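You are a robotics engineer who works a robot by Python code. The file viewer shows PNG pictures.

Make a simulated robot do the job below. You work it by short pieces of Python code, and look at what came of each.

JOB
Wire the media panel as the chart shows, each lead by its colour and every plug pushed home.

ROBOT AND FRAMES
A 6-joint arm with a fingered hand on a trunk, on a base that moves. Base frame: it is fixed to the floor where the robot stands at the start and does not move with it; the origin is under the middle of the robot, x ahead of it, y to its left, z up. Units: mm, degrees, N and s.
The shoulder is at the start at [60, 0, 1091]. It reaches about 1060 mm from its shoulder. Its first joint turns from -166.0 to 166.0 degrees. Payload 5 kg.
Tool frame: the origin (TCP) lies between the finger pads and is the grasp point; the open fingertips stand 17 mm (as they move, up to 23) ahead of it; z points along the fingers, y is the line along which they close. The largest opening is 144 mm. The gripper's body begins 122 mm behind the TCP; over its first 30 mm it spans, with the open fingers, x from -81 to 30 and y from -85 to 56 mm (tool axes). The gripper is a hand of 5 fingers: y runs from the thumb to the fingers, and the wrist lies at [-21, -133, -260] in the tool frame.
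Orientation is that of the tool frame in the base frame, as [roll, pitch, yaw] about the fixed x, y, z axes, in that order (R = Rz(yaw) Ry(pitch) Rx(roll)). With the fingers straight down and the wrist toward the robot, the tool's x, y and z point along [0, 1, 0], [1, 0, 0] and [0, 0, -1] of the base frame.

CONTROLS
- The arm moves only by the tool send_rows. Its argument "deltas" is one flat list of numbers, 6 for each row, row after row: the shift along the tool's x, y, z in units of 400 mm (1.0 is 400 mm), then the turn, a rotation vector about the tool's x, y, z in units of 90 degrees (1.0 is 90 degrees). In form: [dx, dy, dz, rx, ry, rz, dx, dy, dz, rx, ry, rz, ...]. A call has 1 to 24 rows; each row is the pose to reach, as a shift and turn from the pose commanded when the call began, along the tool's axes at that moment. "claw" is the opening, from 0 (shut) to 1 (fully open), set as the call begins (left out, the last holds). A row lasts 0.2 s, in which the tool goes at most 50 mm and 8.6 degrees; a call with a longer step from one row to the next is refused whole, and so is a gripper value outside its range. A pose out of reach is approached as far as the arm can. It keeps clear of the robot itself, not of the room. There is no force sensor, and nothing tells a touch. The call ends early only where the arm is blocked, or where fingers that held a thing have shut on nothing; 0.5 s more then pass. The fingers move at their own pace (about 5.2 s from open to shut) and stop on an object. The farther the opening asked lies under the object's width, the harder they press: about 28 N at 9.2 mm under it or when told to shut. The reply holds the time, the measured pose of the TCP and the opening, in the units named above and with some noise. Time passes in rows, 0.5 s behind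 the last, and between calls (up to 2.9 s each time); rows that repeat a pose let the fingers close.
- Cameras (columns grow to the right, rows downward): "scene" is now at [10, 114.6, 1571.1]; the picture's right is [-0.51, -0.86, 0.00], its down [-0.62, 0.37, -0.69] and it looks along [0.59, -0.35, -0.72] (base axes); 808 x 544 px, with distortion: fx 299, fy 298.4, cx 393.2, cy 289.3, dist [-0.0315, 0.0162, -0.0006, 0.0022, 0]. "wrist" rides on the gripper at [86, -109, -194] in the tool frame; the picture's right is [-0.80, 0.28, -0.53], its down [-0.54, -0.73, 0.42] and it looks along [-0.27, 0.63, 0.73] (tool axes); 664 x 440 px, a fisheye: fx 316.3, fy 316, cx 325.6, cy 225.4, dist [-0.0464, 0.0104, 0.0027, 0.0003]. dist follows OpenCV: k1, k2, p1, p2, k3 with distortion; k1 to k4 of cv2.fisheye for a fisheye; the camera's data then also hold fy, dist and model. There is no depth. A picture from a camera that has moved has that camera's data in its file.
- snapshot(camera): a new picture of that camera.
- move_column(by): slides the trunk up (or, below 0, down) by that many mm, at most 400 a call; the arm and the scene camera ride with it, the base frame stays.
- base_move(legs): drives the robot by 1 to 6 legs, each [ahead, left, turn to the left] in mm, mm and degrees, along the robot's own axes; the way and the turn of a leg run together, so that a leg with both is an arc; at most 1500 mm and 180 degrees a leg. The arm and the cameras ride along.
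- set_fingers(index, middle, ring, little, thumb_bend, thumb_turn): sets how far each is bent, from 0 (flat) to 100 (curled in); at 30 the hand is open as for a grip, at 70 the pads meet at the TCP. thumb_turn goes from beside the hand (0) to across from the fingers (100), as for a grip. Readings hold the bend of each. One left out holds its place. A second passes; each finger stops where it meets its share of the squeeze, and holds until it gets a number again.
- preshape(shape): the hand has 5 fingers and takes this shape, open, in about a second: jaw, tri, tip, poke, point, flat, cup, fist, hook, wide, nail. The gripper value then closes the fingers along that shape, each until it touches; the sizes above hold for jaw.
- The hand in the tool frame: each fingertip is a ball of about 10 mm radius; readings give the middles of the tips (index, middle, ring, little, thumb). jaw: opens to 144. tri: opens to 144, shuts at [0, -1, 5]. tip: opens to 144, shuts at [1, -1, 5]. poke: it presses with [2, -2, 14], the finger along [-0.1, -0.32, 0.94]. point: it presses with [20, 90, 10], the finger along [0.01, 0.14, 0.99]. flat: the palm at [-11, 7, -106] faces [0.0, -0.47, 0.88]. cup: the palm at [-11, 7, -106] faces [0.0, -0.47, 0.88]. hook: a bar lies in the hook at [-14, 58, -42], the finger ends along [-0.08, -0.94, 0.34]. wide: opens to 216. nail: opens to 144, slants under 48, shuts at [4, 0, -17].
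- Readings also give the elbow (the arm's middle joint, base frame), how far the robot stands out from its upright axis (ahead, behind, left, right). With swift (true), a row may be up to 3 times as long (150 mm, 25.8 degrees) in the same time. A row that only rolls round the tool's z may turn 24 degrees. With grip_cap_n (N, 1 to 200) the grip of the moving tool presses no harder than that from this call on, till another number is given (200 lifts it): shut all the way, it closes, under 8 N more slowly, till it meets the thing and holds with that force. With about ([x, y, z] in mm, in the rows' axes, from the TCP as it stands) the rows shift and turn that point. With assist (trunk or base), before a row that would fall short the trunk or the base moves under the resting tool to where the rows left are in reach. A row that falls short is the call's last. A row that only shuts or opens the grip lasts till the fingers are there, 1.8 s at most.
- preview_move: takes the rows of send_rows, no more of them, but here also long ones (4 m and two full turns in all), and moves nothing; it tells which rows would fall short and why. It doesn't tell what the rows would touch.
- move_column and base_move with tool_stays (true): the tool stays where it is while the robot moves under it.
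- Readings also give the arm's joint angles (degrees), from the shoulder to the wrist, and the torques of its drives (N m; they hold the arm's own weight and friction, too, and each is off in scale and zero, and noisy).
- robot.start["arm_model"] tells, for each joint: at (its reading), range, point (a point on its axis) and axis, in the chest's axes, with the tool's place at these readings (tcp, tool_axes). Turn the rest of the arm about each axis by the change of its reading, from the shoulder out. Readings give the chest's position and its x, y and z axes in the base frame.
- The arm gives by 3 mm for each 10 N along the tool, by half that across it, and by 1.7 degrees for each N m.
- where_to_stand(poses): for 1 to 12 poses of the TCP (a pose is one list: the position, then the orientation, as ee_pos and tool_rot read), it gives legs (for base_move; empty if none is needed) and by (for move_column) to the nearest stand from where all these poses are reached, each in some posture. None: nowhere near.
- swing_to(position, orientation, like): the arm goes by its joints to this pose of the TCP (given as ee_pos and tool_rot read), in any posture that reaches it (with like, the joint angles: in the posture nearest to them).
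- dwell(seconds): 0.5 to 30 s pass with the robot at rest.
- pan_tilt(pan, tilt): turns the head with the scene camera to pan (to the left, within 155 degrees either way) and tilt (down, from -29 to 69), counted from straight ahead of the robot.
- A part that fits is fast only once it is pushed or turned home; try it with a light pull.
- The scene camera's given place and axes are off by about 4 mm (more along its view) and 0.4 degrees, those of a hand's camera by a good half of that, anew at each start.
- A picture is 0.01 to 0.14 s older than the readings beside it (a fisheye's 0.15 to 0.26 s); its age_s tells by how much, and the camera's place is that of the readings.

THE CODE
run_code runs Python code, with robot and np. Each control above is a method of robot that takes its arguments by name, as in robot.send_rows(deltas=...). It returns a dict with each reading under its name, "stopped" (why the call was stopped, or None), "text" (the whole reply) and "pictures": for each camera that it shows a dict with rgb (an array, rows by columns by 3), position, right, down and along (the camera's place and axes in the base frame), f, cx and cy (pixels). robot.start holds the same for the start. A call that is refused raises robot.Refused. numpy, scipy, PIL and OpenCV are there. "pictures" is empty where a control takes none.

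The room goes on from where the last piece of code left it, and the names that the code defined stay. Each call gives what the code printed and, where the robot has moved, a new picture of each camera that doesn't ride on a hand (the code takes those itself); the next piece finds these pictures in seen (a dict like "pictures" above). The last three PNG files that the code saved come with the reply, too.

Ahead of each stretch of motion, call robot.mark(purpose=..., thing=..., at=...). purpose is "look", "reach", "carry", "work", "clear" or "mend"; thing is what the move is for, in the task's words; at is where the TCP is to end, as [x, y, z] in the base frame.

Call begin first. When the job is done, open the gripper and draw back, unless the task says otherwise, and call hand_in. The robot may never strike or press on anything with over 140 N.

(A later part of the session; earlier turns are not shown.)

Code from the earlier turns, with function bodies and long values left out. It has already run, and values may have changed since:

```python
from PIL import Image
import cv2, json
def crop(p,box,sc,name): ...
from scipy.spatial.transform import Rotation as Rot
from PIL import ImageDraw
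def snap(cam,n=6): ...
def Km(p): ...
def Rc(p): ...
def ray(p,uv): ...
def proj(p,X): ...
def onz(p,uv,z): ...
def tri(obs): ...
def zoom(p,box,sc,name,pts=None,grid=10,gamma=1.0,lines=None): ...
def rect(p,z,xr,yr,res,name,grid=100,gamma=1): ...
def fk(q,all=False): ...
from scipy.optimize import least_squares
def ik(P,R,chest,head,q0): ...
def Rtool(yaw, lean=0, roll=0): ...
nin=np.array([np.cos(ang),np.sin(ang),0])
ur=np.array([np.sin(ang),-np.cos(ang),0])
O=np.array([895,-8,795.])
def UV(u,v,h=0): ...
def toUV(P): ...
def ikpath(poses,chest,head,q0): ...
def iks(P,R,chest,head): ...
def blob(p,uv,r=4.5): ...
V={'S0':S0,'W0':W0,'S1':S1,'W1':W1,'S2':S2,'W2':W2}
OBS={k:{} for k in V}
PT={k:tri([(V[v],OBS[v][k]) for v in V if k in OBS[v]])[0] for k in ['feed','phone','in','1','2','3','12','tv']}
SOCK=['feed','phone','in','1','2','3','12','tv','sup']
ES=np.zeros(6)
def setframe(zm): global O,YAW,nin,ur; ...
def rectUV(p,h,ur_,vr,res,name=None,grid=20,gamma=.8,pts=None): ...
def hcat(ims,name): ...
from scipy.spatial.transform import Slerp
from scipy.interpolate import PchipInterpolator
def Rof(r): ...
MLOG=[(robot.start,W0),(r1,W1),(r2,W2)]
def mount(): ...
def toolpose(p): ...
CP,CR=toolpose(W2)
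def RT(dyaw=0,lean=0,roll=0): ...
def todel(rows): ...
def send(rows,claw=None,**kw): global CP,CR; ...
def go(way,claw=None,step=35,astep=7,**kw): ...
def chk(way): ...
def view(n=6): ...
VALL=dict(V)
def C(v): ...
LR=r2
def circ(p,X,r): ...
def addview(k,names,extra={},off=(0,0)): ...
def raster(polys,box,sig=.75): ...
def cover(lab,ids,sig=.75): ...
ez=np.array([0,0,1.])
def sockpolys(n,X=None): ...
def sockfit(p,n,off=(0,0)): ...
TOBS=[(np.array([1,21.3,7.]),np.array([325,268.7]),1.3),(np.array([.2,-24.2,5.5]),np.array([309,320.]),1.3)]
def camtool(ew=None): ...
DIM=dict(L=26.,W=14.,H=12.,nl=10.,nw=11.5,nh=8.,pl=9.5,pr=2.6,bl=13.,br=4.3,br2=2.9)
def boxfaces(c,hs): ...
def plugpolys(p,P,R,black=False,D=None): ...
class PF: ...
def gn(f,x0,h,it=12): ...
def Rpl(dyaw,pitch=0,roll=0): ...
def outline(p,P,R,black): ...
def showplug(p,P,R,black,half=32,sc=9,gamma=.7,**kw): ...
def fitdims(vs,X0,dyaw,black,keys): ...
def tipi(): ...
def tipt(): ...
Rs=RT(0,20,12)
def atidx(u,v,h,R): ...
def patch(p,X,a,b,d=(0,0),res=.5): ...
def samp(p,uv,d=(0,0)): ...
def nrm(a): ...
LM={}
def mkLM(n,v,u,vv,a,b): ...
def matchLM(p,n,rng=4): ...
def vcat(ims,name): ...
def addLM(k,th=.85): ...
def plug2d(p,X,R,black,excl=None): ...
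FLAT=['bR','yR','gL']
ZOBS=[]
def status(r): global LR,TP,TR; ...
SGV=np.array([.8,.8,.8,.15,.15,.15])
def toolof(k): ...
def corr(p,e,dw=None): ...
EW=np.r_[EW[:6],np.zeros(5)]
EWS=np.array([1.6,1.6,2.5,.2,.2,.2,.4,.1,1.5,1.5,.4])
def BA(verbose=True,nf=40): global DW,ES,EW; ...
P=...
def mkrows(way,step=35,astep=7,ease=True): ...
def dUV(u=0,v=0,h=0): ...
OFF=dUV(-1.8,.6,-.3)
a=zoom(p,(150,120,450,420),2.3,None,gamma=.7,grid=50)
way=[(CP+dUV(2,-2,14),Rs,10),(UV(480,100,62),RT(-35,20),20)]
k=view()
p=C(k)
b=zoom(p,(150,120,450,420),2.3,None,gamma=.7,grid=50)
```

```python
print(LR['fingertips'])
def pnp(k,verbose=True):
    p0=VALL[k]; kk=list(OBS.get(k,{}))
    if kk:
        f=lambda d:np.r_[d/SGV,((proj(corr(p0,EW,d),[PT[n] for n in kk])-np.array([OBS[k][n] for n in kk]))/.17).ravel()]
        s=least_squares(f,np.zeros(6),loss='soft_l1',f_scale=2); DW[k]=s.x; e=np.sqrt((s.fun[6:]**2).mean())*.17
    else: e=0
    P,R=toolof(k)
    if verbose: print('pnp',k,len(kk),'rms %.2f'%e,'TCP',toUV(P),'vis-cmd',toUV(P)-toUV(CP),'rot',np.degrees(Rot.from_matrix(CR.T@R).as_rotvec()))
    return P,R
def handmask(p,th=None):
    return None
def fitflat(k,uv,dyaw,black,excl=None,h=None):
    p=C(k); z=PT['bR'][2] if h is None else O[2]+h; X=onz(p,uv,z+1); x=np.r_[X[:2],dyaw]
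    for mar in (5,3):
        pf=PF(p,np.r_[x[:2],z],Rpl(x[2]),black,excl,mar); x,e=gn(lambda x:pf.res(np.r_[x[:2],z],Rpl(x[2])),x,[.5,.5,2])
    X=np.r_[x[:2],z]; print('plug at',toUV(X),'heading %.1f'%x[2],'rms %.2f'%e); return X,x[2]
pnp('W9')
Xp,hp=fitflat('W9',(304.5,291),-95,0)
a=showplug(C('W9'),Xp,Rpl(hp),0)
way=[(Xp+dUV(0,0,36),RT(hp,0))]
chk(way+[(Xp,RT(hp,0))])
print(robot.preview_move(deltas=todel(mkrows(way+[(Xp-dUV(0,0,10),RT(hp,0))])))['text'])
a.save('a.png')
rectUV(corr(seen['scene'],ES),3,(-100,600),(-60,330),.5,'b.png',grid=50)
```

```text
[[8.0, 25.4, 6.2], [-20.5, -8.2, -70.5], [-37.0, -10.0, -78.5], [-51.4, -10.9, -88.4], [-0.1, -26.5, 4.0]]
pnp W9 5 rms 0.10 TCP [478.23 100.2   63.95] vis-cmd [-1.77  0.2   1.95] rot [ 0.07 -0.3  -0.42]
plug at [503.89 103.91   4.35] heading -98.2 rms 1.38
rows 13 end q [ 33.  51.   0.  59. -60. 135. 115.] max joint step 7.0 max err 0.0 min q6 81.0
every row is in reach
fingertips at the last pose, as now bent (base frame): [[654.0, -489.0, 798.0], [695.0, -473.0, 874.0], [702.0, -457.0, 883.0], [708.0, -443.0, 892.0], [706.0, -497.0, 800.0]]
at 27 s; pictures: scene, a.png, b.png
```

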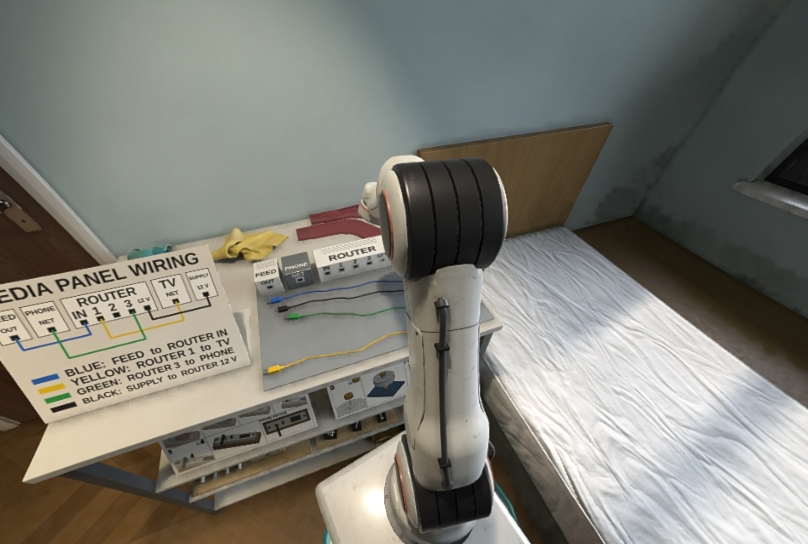

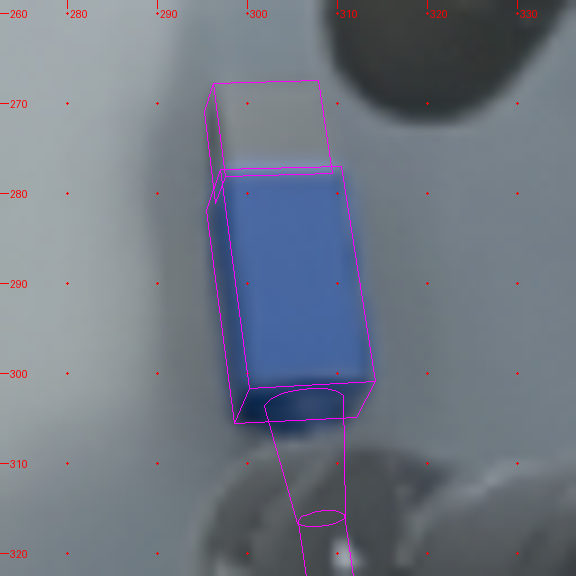

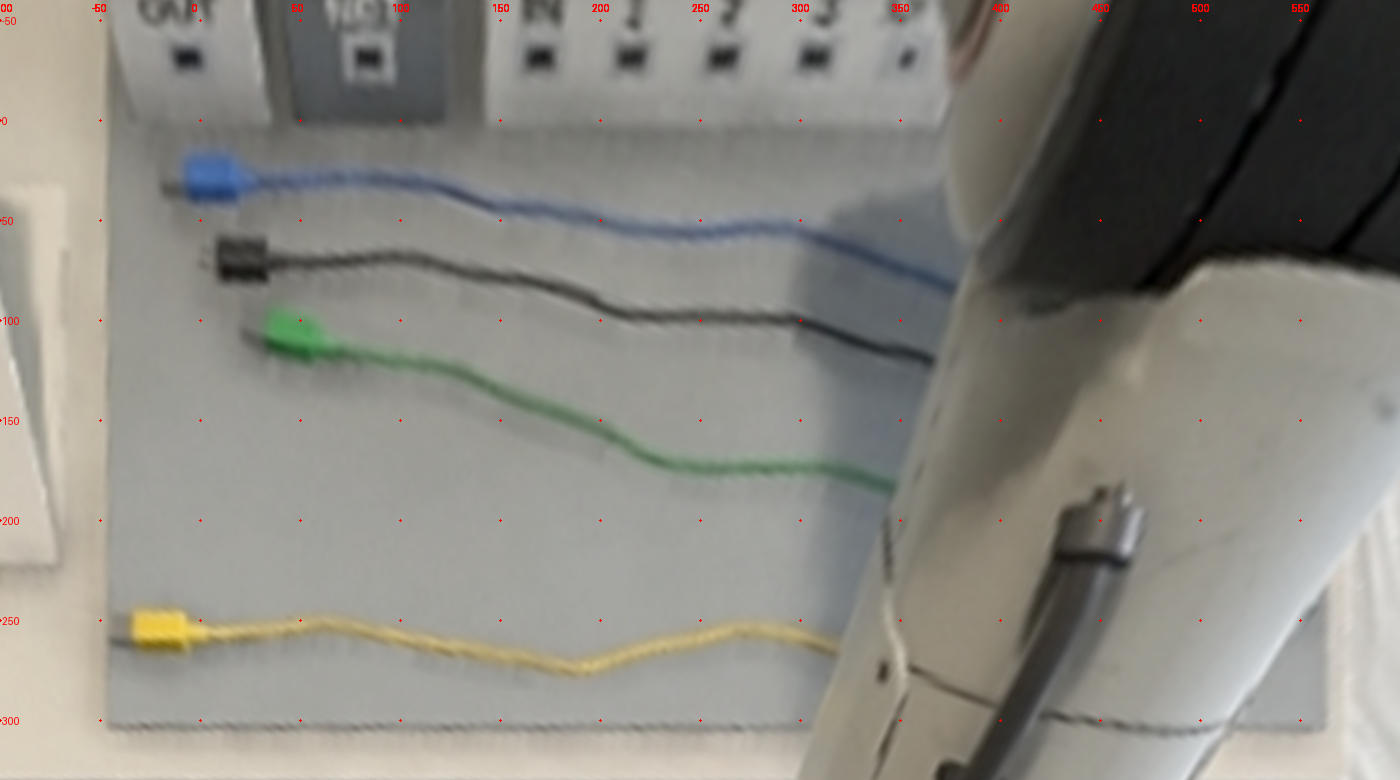

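```python
from scipy.optimize import minimize
def resample(pts,n):
    pts=np.array(pts,float); s=np.r_[0,np.cumsum(np.linalg.norm(np.diff(pts,axis=0),axis=1))]; f=PchipInterpolator(s,pts); return f(np.linspace(0,s[-1],n+1))
class Rod:
    # nodes: 0 = held plug centre, 1 = its boot end ... -2 boot end, -1 far plug centre ; coordinates (u,-v)
    def __init__(s,rest,ell,mp,cur=None,n=18):
        def mk(p):
            p=np.array(p,float)*[1,-1]; X=np.r_[[p[0]],resample(p[1:-1],n),[p[-1]]]; d=np.diff(X,axis=0); return X,np.linalg.norm(d,axis=1),np.unwrap(np.arctan2(d[:,1],d[:,0]))
        s.X,s.l,s.th=mk(rest); s.k0=np.diff(s.th)
        if cur is not None: s.X,s.l,s.th=mk(cur)
        s.K=ell**3/s.l[2]; s.w=np.r_[mp,np.full(n+1,s.l[2]),mp]
    def pos(s,p,th,a):
        X=np.r_[[[0,0]],np.cumsum(s.l[:,None]*np.c_[np.cos(th),np.sin(th)],0)]; return X-X[a]+p
    def step(s,p,th0=None,a=0,lift=0,far=None):
        w=s.w.copy(); w[:lift]=0; th=s.th.copy(); n=len(th); Dm=np.diff(np.eye(n),axis=0); M=np.tril(np.ones((n+1,n)),-1); M=M-M[a]
        for it in range(60):
            X=s.pos(p,th,a); d=X-s.X; ww=w/np.sqrt((d**2).sum(1)+.002)
            if far is not None: d[-2:]=X[-2:]-far; ww[-2:]=1e4
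            Jx=M*(-s.l*np.sin(th));Jy=M*(s.l*np.cos(th))
            H=s.K*Dm.T@Dm+Jx.T@(Jx*ww[:,None])+Jy.T@(Jy*ww[:,None]); g=s.K*Dm.T@(np.diff(th)-s.k0)+Jx.T@(ww*d[:,0])+Jy.T@(ww*d[:,1])
            if th0 is not None: H[0,0]+=1e10; g[0]+=1e10*(th[0]-th0)
            dx=np.linalg.solve(H,g); th-=dx
            if np.abs(dx).max()<2e-5: break
        s.th=th; s.X=s.pos(p,th,a)
    def move(s,u,v,dth=None,a=0,lift=0,far=None):
        p0=s.X[a].copy();p1=np.array([u,-v]);t0=s.th[0];n=int(max(np.linalg.norm(p1-p0)/4,abs(dth or 0)/3))+1
        for t in np.linspace(0,1,n+1)[1:]: s.step(p0+t*(p1-p0),None if dth is None else t0+t*np.radians(dth),a,lift,far)
        return s.X*[1,-1]
def plot(curves,name=None,xr=(-150,650),yr=(-20,420),sc=.85):
    im=Image.new('RGB',(int((xr[1]-xr[0])*sc),int((yr[1]-yr[0])*sc)),'white');d=ImageDraw.Draw(im);f=lambda u,v:((u-xr[0])*sc,(v-yr[0])*sc)
    d.rectangle([f(-42,0),f(565,302)],outline='gray');d.line([f(-150,328),f(578,328),f(578,-20)],fill='brown');d.line([f(-150,222),f(-66,222),f(-62,35),f(-150,35)],fill='brown')
    for n in SOCK: x,y=f(toUV(PT[n])[0],0);d.ellipse([x-3,y-3,x+3,y+3],fill='black')
    for c,col in curves:
        d.line([f(*q) for q in c],fill=col,width=1); d.line([f(*q) for q in c[:2]],fill=col,width=5); d.line([f(*q) for q in c[-2:]],fill=col,width=5)
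    if name: im.save(name)
    return im
REST={'black':[(3,72),(28,73),(90,66),(115,70),(160,72),(200,81),(280,60),(345,58),(415,73),(477,59),(502,58)],
'blue':[(-4,30),(21,31),(85,29),(150,40),(215,43),(290,27),(415,43),(473,31),(498,31)],
'green':[(47,108),(71,115),(130,125),(235,171),(320,174),(385,191),(455,225),(512,229),(537,232)],
'yellow':[(-18,256),(7,257),(70,251),(195,272),(280,254),(400,273),(457,266),(482,266)]}
obs=np.array([(22,69),(47,70),(100,69),(170,83),(210,98),(300,99),(365,120)])
cs=[(obs,'black')]
for ell,col in ((70,'red'),(110,'green'),(170,'blue'),(250,'orange')):
    r_=Rod(REST['black'][::-1],ell,250); X=r_.move(491,158,a=1); cs.append((X,col)); print(ell,X[-1],X[0],np.degrees(r_.th[0]))
a=plot(cs)
cs=[(np.array([(6,29),(31,30),(90,29),(150,44),(230,57),(295,54),(375,84)]),'black')]
for ell,col in ((70,'red'),(110,'green'),(170,'blue'),(250,'orange')):
    r_=Rod(REST['blue'][::-1],ell,250); X=r_.move(479,100.3,a=1); cs.append((X,col)); print(ell,X[-1],X[0],np.degrees(r_.th[0]))
hcat([a,plot(cs)],'a.png')
hcat([rectUV(C(v),2,(250,580),(0,300),.5,grid=50) for v in ('W6','W8')],'b.png')
```

```text
70 [23.13 71.61] [516.01 157.36] -178.52673987066132
110 [25.28 71.43] [514.89 165.45] -197.3218380815838
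170 [26.48 70.13] [514.67 166.11] -198.91478473168686
250 [26.02 67.54] [515.01 165.03] -196.32992728985224
70 [ 5.53 30.2 ] [503.92  98.25] 184.69377224507994
110 [ 6.89 30.35] [503.17 106.7 ] 165.17107134052094
170 [ 7.92 29.94] [502.88 107.69] 162.80668468894498
250 [ 7.76 28.33] [503.1  106.95] 164.58419504655626
at 27 s; pictures: a.png, b.png
```

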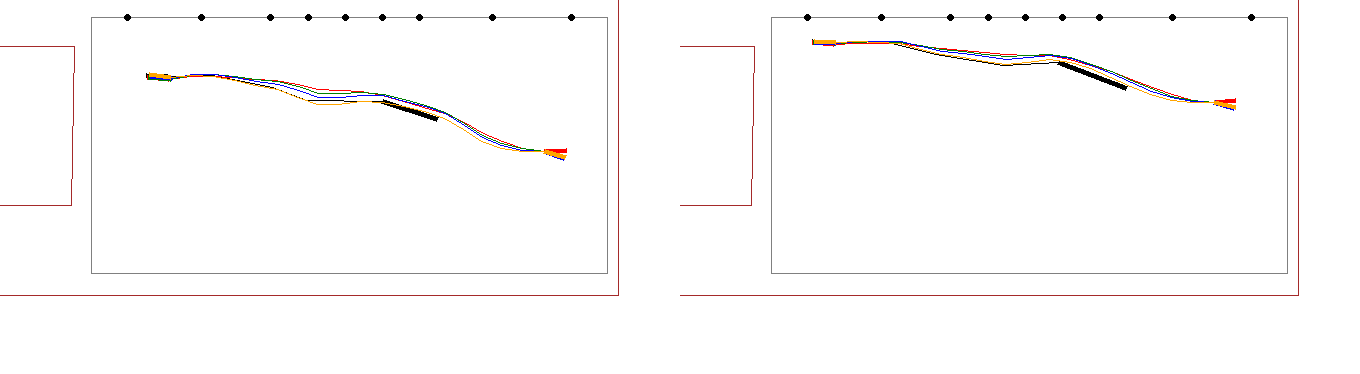

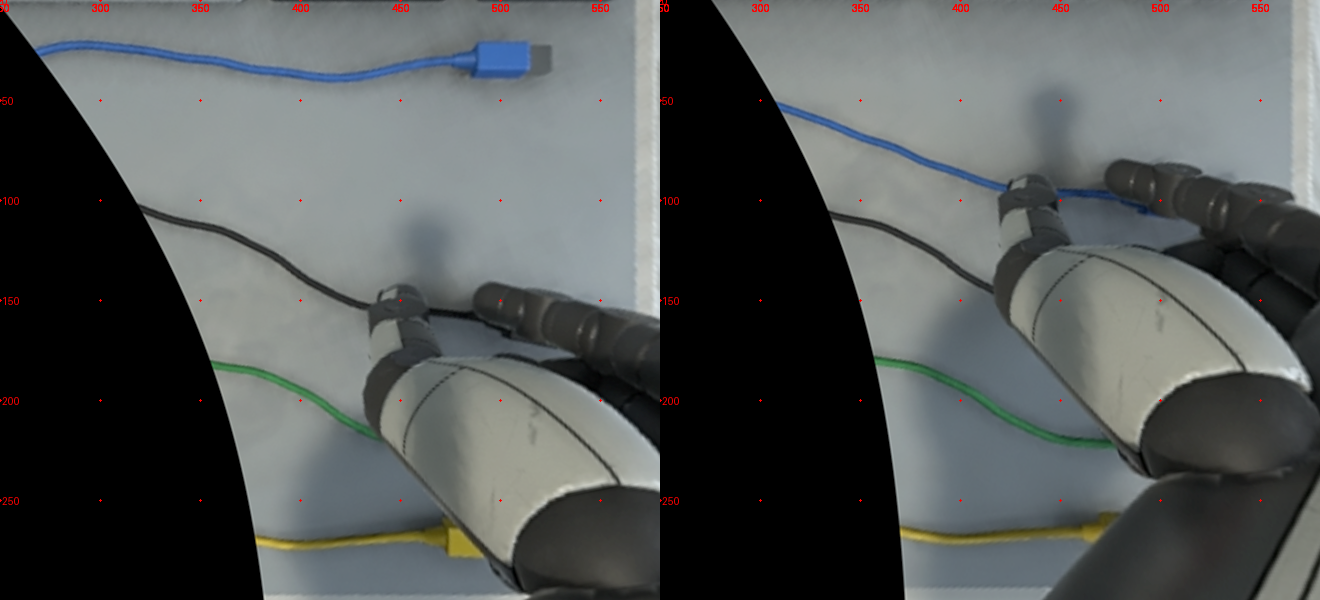

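```python
import copy,time
def mkrod(col,end,ell=230,mp=200):
    cur=None
    if col in('black','blue'):
        r_=Rod(REST[col][::-1],ell,mp); cur=r_.move(*((491,158) if col=='black' else (479,100.3)),a=1)[::-1]
    if end=='R': return Rod(REST[col][::-1],ell,mp,None if cur is None else cur[::-1])
    return Rod(REST[col],ell,mp,cur)
def simul(col,end,path,ell=230,mp=200,rod=None):
    r_=rod or mkrod(col,end,ell,mp); cs=[(r_.X*[1,-1],'gray')]
    tot=(-90-np.degrees(r_.th[0])+180)%360-180; done=0
    for u,v,fr in path:
        X=r_.move(u,v,tot*(fr-done),lift=6); done=fr; cs.append((X,'pink'))
    cs[-1]=(X,col if col!='yellow' else 'orange'); print(col,end,path[-1],'free plug',X[-1],'heading',round((np.degrees(r_.th[-1])-90+180)%360-180)); return cs
t0=time.time()
T=[simul('blue','R',[(480,90,1),(168,45,1),(168,14,1)]),simul('blue','L',[(5,80,0),(0,60,1),(0,14,1)]),
simul('black','R',[(523,60,1),(523,14,1)]),simul('black','L',[(100,60,1),(344,45,1),(344,14,1)]),
simul('green','L',[(86,60,1),(86,14,1)]),simul('green','R',[(450,100,1),(300,50,1),(300,14,1)]),
simul('yellow','R',[(429,60,1),(429,14,1)]),simul('yellow','L',[(212,60,1),(212,14,1)])]
ims=[plot(c,xr=(-250,750),sc=.68) for c in T]
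o=Image.new('RGB',(ims[0].width*2,ims[0].height*4))
for i,im in enumerate(ims): o.paste(im,((i%2)*im.width,(i//2)*im.height))
o.save('a.png'); print(time.time()-t0)
```

```text
blue R (168, 14, 1) free plug [-112.32  393.43] heading 119
blue L (0, 14, 1) free plug [405.48 148.57] heading -77
black R (523, 14, 1) free plug [121.   132.52] heading 70
black L (344, 14, 1) free plug [645.43 376.97] heading -117
green L (86, 14, 1) free plug [480.06 241.68] heading -88
green R (300, 14, 1) free plug [-80.51 241.41] heading 85
yellow R (429, 14, 1) free plug [ 58.58 283.01] heading 101
yellow L (212, 14, 1) free plug [561.68 309.53] heading -101
0.9830276966094971
at 27 s; pictures: a.png
```

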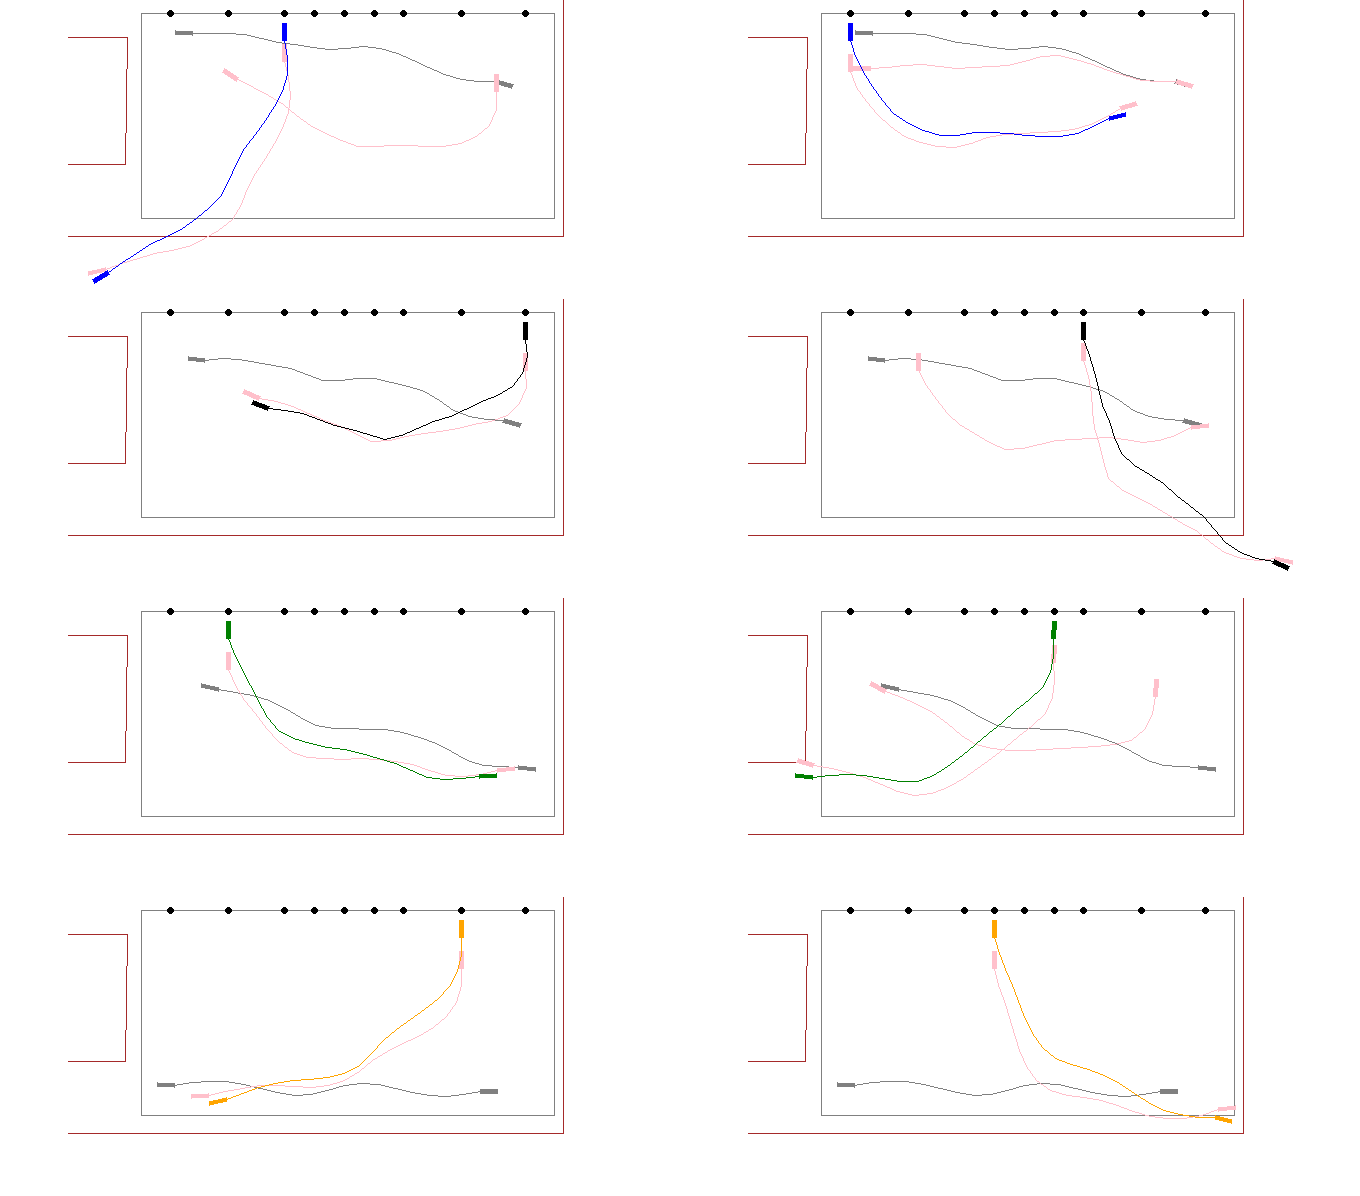

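```python
robot.mark(purpose='reach',thing='right plug of the blue lead',at=Xp.tolist())
r=robot.preshape(shape='nail'); status(r); print(r['fingertips'])
go([(Xp+dUV(-5,0,22),RT(hp,0))],claw=.18,astep=3.6)
print(LR['fingertips'])
k=view(); addLM(k); pnp(k); p=C(k)
zoom(p,(0,0,664,440),2,'a.png',grid=50,gamma=.7,lines=outline(p,Xp,Rpl(hp),0))
ft=VALL[k]['tips']; P,R=toolof(k)
zoom(p,(270,220,400,360),8,'b.png',gamma=.55,lines=[circ(p,P+R@ft[i],10) for i in (0,4)])
```

```text
t 28.2 stop None | TCP uvh [479.23  98.7   64.  ] err cam [-0.77 -1.3   2.  ] ee [-1.12 -0.4   0.36] rot err [ 0.07 -0.13 -0.31] [ 0.07 -0.2  -0.47] grip 129.4
   idx [ 6.7 80.4  4.2] thumb [  0.1 -81.7   2.9] uvh [549.74 138.11  62.38] [412.67  51.32  61.25] q [19.3, 17.2, 0.0, 106.7, -68.4, 77.9, 123.8] tq [-0.26, -22.04, -2.36, -14.1, -2.17, 0.22, 0.05] chest [169.7, -128.6, 980.8]
[[6.7, 80.4, 4.2], [-22.1, -6.1, -68.0], [-37.0, -10.0, -78.5], [-51.4, -10.9, -88.4], [0.1, -81.7, 2.9]]
t 33.8 stop None | TCP uvh [496.61 103.08  26.81] err cam [-2.27 -0.84  0.46] ee [-1.38 -0.72  0.01] rot err [-0.06  0.22  0.09] [ 0.    0.2  -0.25] grip 28.2
   idx [  5.2  25.9 -14.7] thumb [  3.7 -24.4 -19. ] uvh [497.95 129.44  41.56] [503.74  79.44  45.8 ] q [32.7, 48.8, 0.0, 58.7, -62.3, 138.7, 112.5] tq [-0.11, -31.7, -2.0, -13.32, -0.68, 0.94, 0.03] chest [170.1, -129.1, 980.8]
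[[5.2, 25.9, -14.7], [-22.2, -8.6, -69.7], [-39.9, -10.1, -76.8], [-52.9, -11.8, -88.3], [3.7, -24.4, -19.0]]
view W10

pnp W10 0 rms 0.00 TCP [496.61 103.08  26.81] vis-cmd [-2.27 -0.84  0.46] rot [-0.06  0.22  0.09]
at 34 s; pictures: scene, a.png, b.png
```

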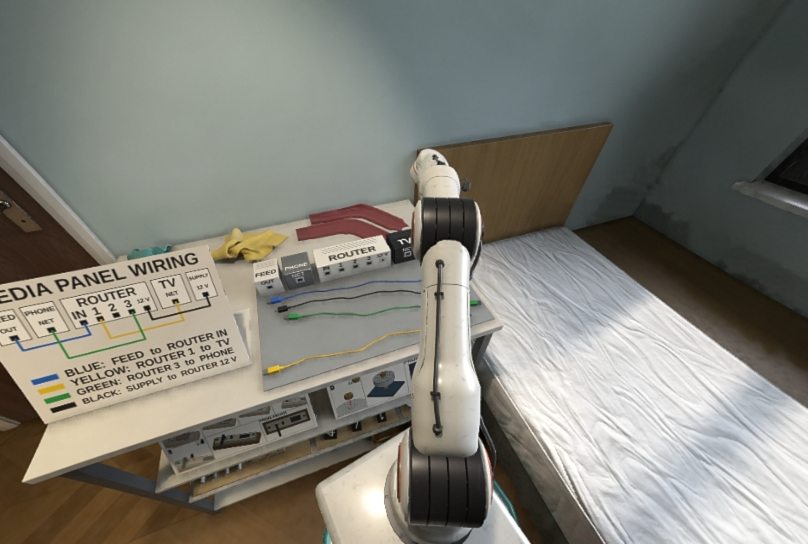

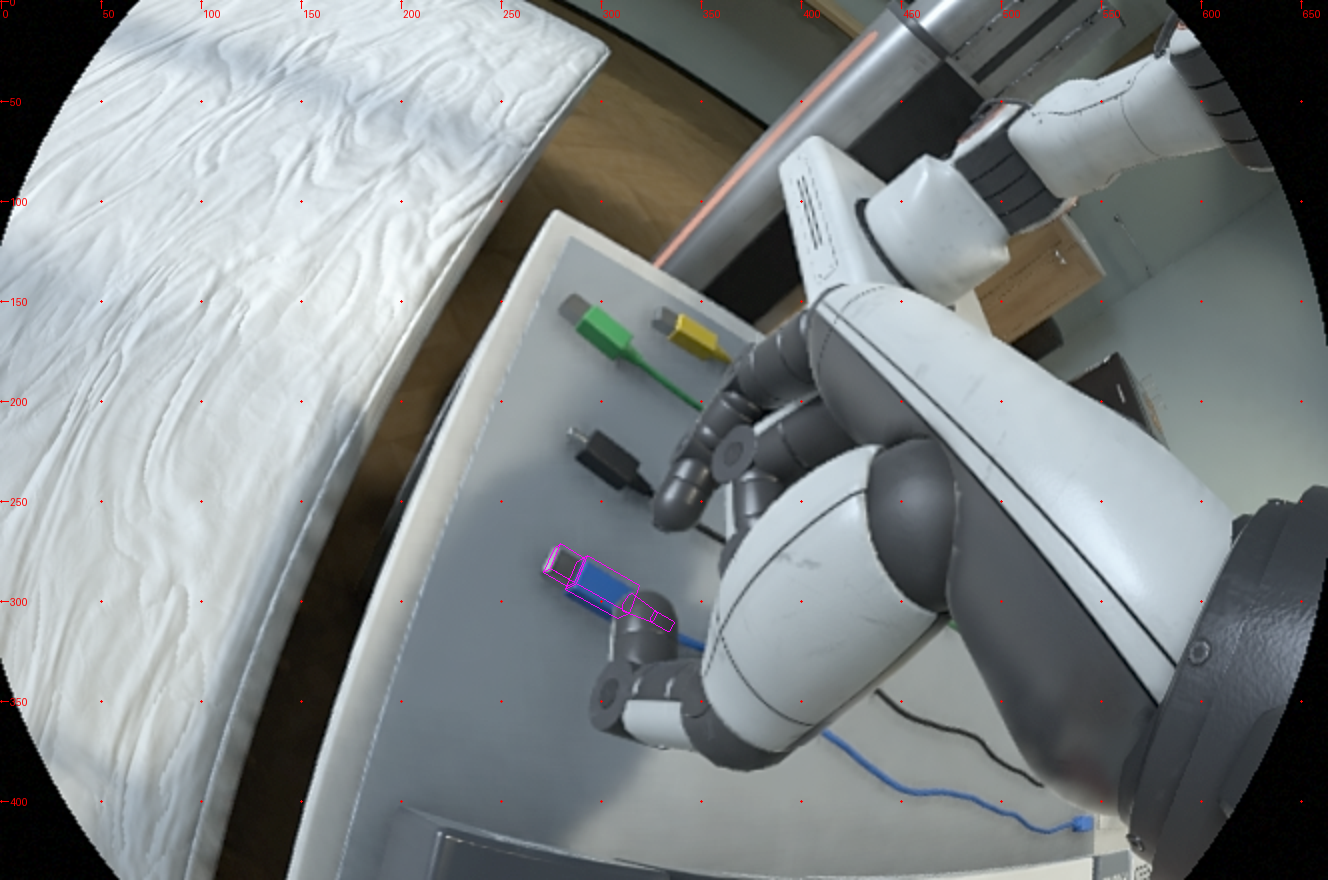

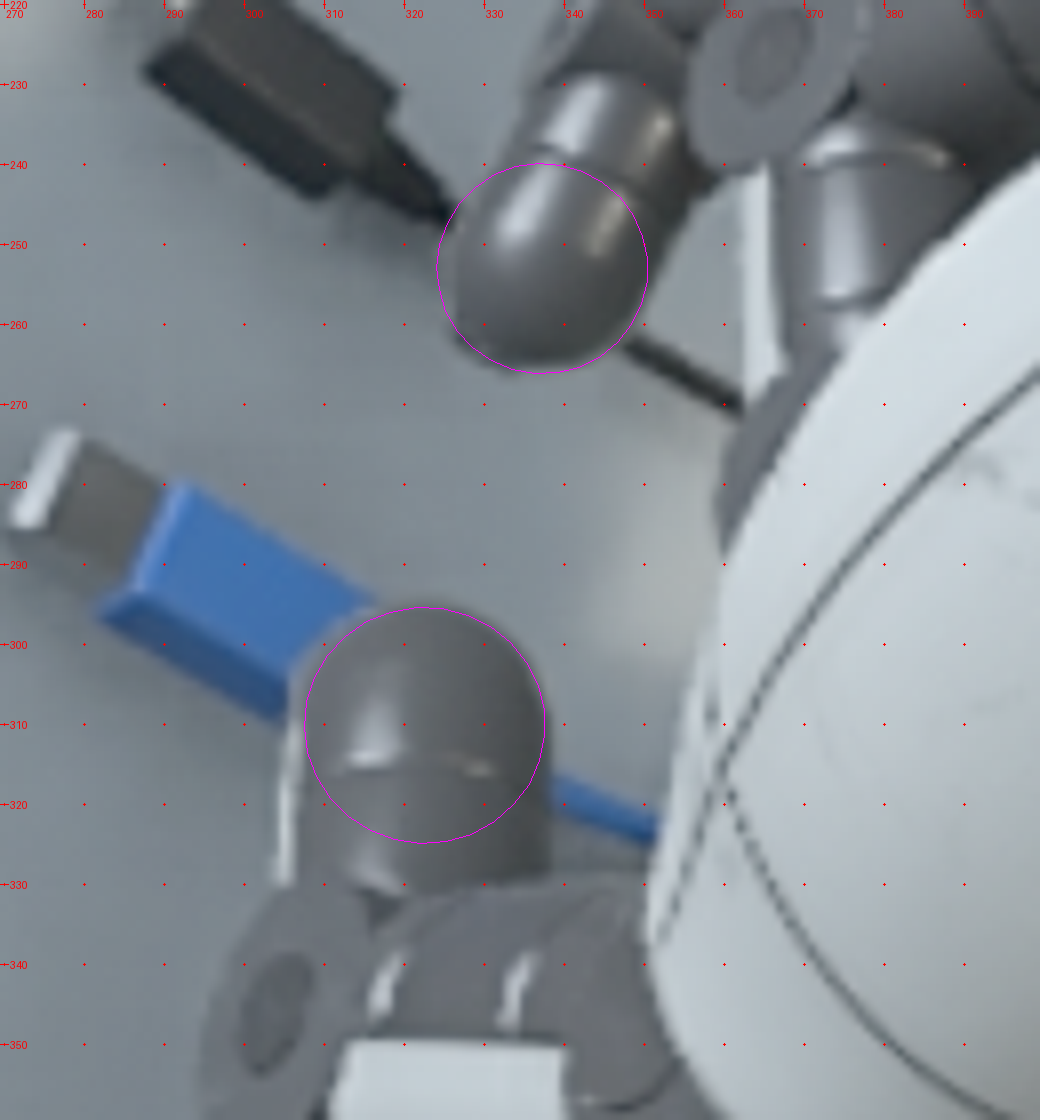

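```python
def hmask(tips):
    ct=camtool(); m=np.zeros((440,664),np.uint8)
    for segs,r in (([tips[0],tips[0]+[1,18,-14],np.array([8,50,-75.])],10.8),([tips[4],tips[4]+[1,-26,-17],np.array([8,-52,-75.])],12)):
        for a,b in zip(segs[:-1],segs[1:]):
            cv2.fillConvexPoly(m,cv2.convexHull(np.round(np.r_[circ(ct,a,r),circ(ct,b,r)]).astype(np.int32)),1)
    cv2.fillPoly(m,[np.array([(347,345),(352,305),(356,270),(360,230),(460,230),(460,400),(360,390)],np.int32)],1)
    return m>0
DIM.update(H=10.4,nh=7.4)
X2,h2=fitflat('W10',proj(C('W10'),Xp)[0],hp,0,hmask(VALL['W10']['tips']))
GX=4.4+3.0   # plug centre along tool x (option A)
def visoff(k): P,R=toolof(k); return P-CP
Rg=RT(h2,0); tgt=X2-Rg@np.array([GX,0.7,0]); tgt[2]=O[2]-6.5; tgt=tgt-visoff('W10')*[1,1,0]
go([(np.r_[tgt[:2],tgt[2]+16],Rg,12),(tgt,Rg,7)])
k=view(); p=C(k); P,R=toolof(k); ft=VALL[k]['tips']
zoom(p,(270,220,400,360),8,'b.png',gamma=.55,lines=outline(p,X2,Rpl(h2),0))
```

```text
plug at [504.35 101.29   4.35] heading -100.5 rms 1.18
t 35.5 stop None | TCP uvh [498.82  99.78  -5.52] err cam [-0.65 -0.31  0.98] ee [ 0.02 -1.11 -1.04] rot err [-0.08  0.   -0.21] [-0.1   0.   -0.39] grip 28.5
   idx [  5.2  25.9 -14.7] thumb [  3.7 -24.4 -19. ] uvh [499.31 126.17   9.22] [506.82  76.4   13.45] q [33.1, 52.0, 0.0, 58.0, -58.3, 134.8, 117.2] tq [0.55, -33.48, -2.03, -12.85, -0.43, 0.94, 0.08] chest [170.1, -129.1, 980.8]
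view W11
at 36 s; pictures: scene, b.png
```

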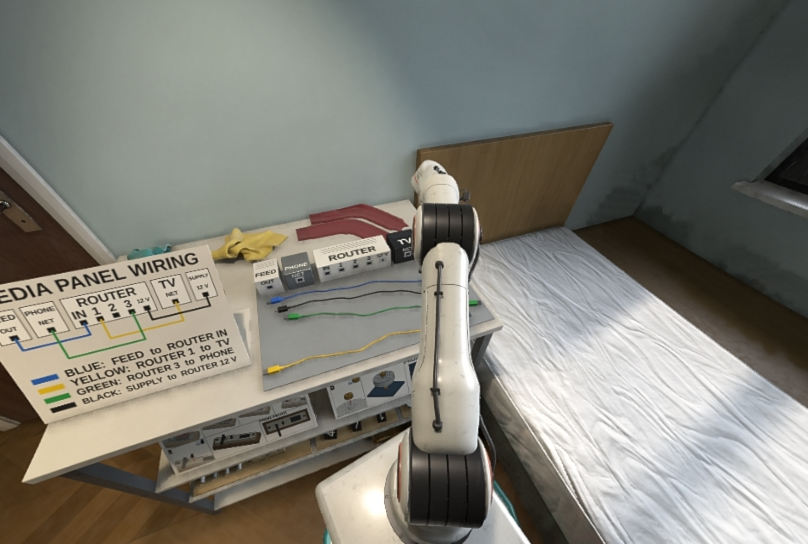

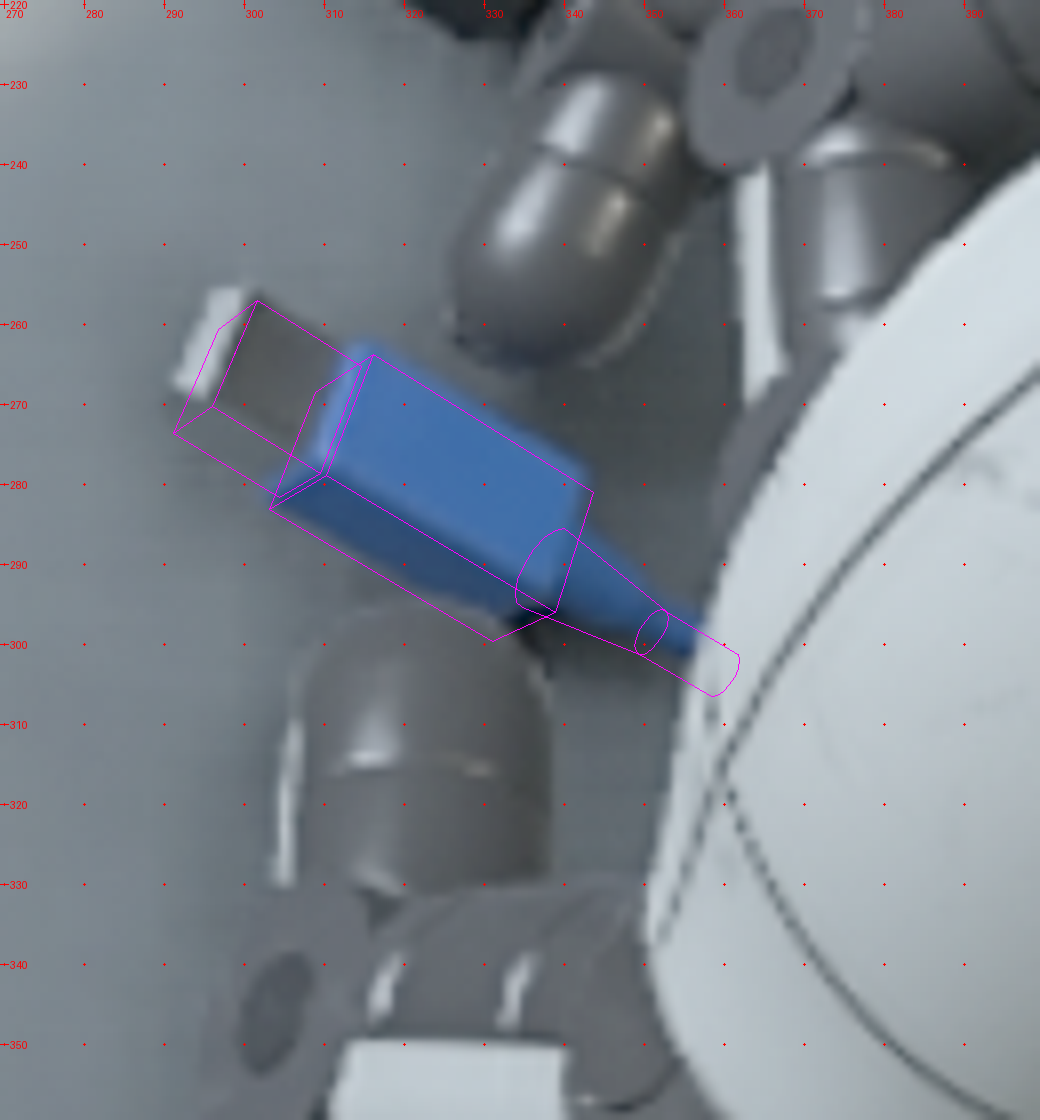

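```python
go([(CP+dUV(0,0,-3)+CR@np.array([.5,.8,0]),CR)])
k=view(); p=C(k); P,R=toolof(k); ft=VALL[k]['tips']
zoom(p,(270,220,400,360),8,'b.png',gamma=.55,lines=outline(p,X2,Rpl(h2),0))
```

```text
t 36.4 stop None | TCP uvh [497.91  98.98 -10.2 ] err cam [-1.91 -1.98 -0.7 ] ee [-1.46 -0.36  0.86] rot err [-0.14  0.06 -0.08] [-0.3   0.2  -0.29] grip 29.0
   idx [  4.6  25.1 -15.5] thumb [  3.7 -24.4 -19. ] uvh [497.88 124.46   5.37] [505.95  75.61   8.75] q [33.1, 52.0, 0.0, 58.4, -57.9, 134.2, 117.7] tq [0.24, -31.63, -1.73, -12.5, -0.44, 0.67, 0.15] chest [170.0, -129.0, 980.8]
view W12
at 36 s; pictures: scene, b.png
```

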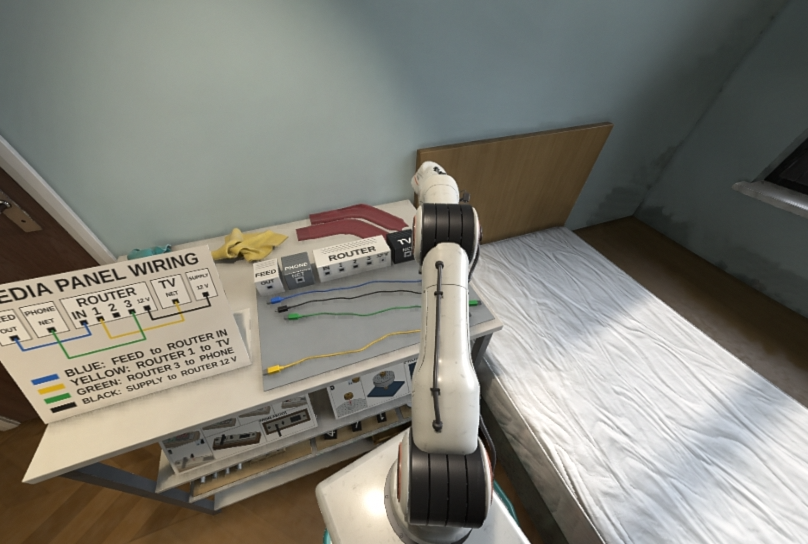

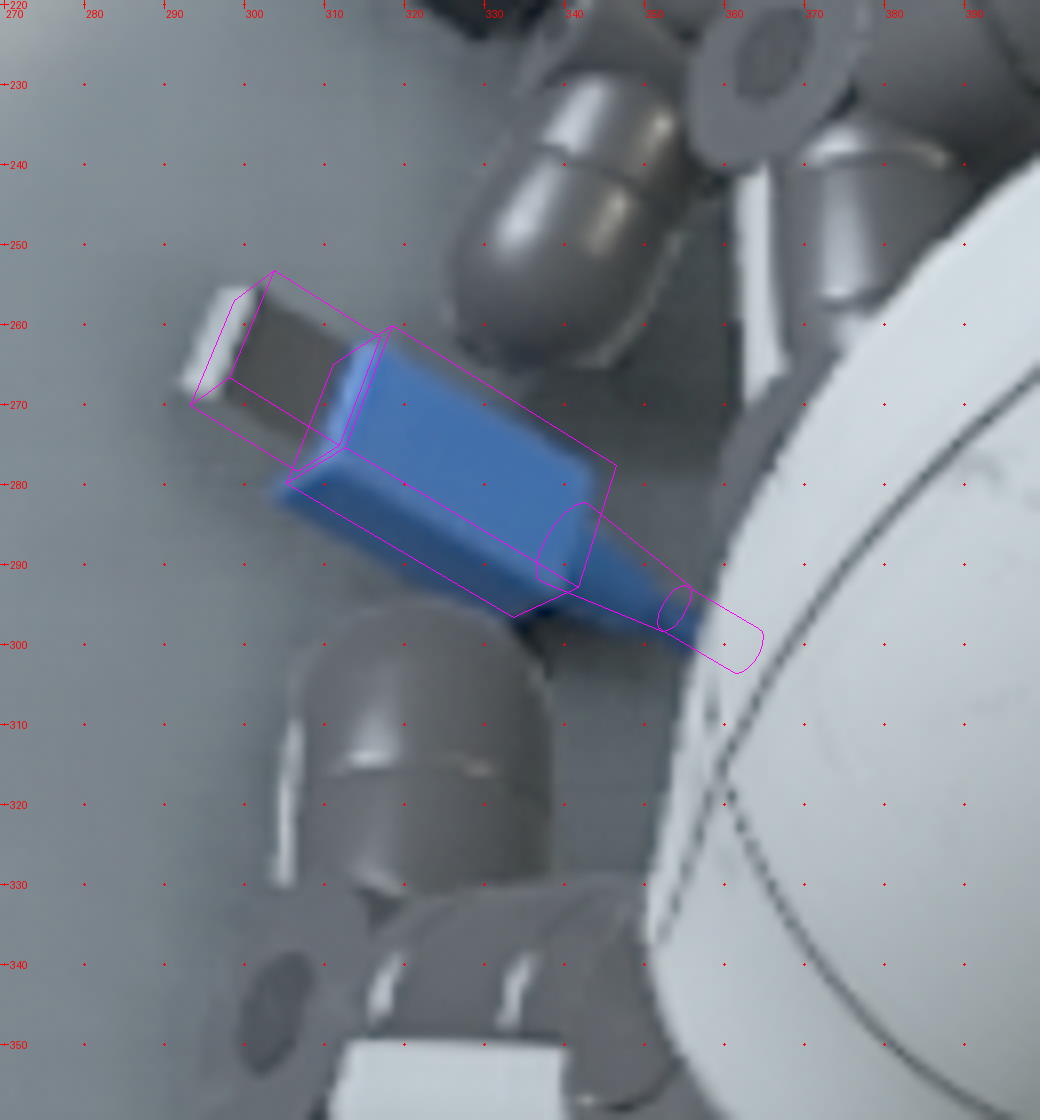

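```python
send([(CP,CR)],claw=0,grip_cap_n=8)
k=view(); p=C(k); P,R=toolof(k); ft=VALL[k]['tips']; print(LR['text'])
zoom(p,(270,220,400,360),8,'b.png',gamma=.55)
```

```text
t 39.5 stop None | TCP uvh [498.24  98.81 -10.65] err cam [-1.57 -2.15 -1.15] ee [-1.18 -0.51  0.36] rot err [-0.07  0.01 -0.1 ] [-0.1   0.   -0.39] grip 16.9
   idx [  4.1  21.  -16.2] thumb [  3.2 -12.  -20.5] uvh [498.49 120.19   5.58] [503.56  87.56   9.83] q [33.2, 52.0, 0.0, 58.5, -57.8, 134.0, 117.8] tq [0.2, -32.87, -2.28, -12.77, -0.48, 1.05, 0.07] chest [170.1, -129.1, 980.8]
view W13
time: 39.5
ee_pos: [684.7, -486.0, 800.8]
tool_rot: [179.9, 0.0, -110.2]
grip_width: 16.9
shape: nail
bend: [73.0, 99.0, 100.0, 100.0, 55.0, 100.0]
fingertips: [[4.1, 21.0, -16.2], [-15.8, -5.7, -80.3], [-36.1, -8.6, -88.5], [-53.1, -8.1, -97.4], [3.2, -12.0, -20.5]]
joint angles: [33.2, 52.0, 0.0, 58.5, -57.8, 134.0, 117.8]
joint torques: [0.2, -32.87, -2.28, -12.77, -0.48, 1.05, 0.07]
elbow: [482.6, -294.7, 1169.8]
joints allow a turn about the tool's z of: [60.0, -150.0]
trunk travel left (down, up): [-390.0, 200.0]
robot x, y, heading: [169.8, -129.0, -0.1]
stands out: [703.0, 319.0, 319.0, 503.0]
chest position: [170.1, -129.1, 980.8]
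chest axes: [[1.0, 0.0013, -0.0013], [-0.0013, 1.0, 0.0007], [0.0013, -0.0007, 1.0]]
head pan, tilt: [-30.5, 46.4]
at 40 s; pictures: scene, b.png
```

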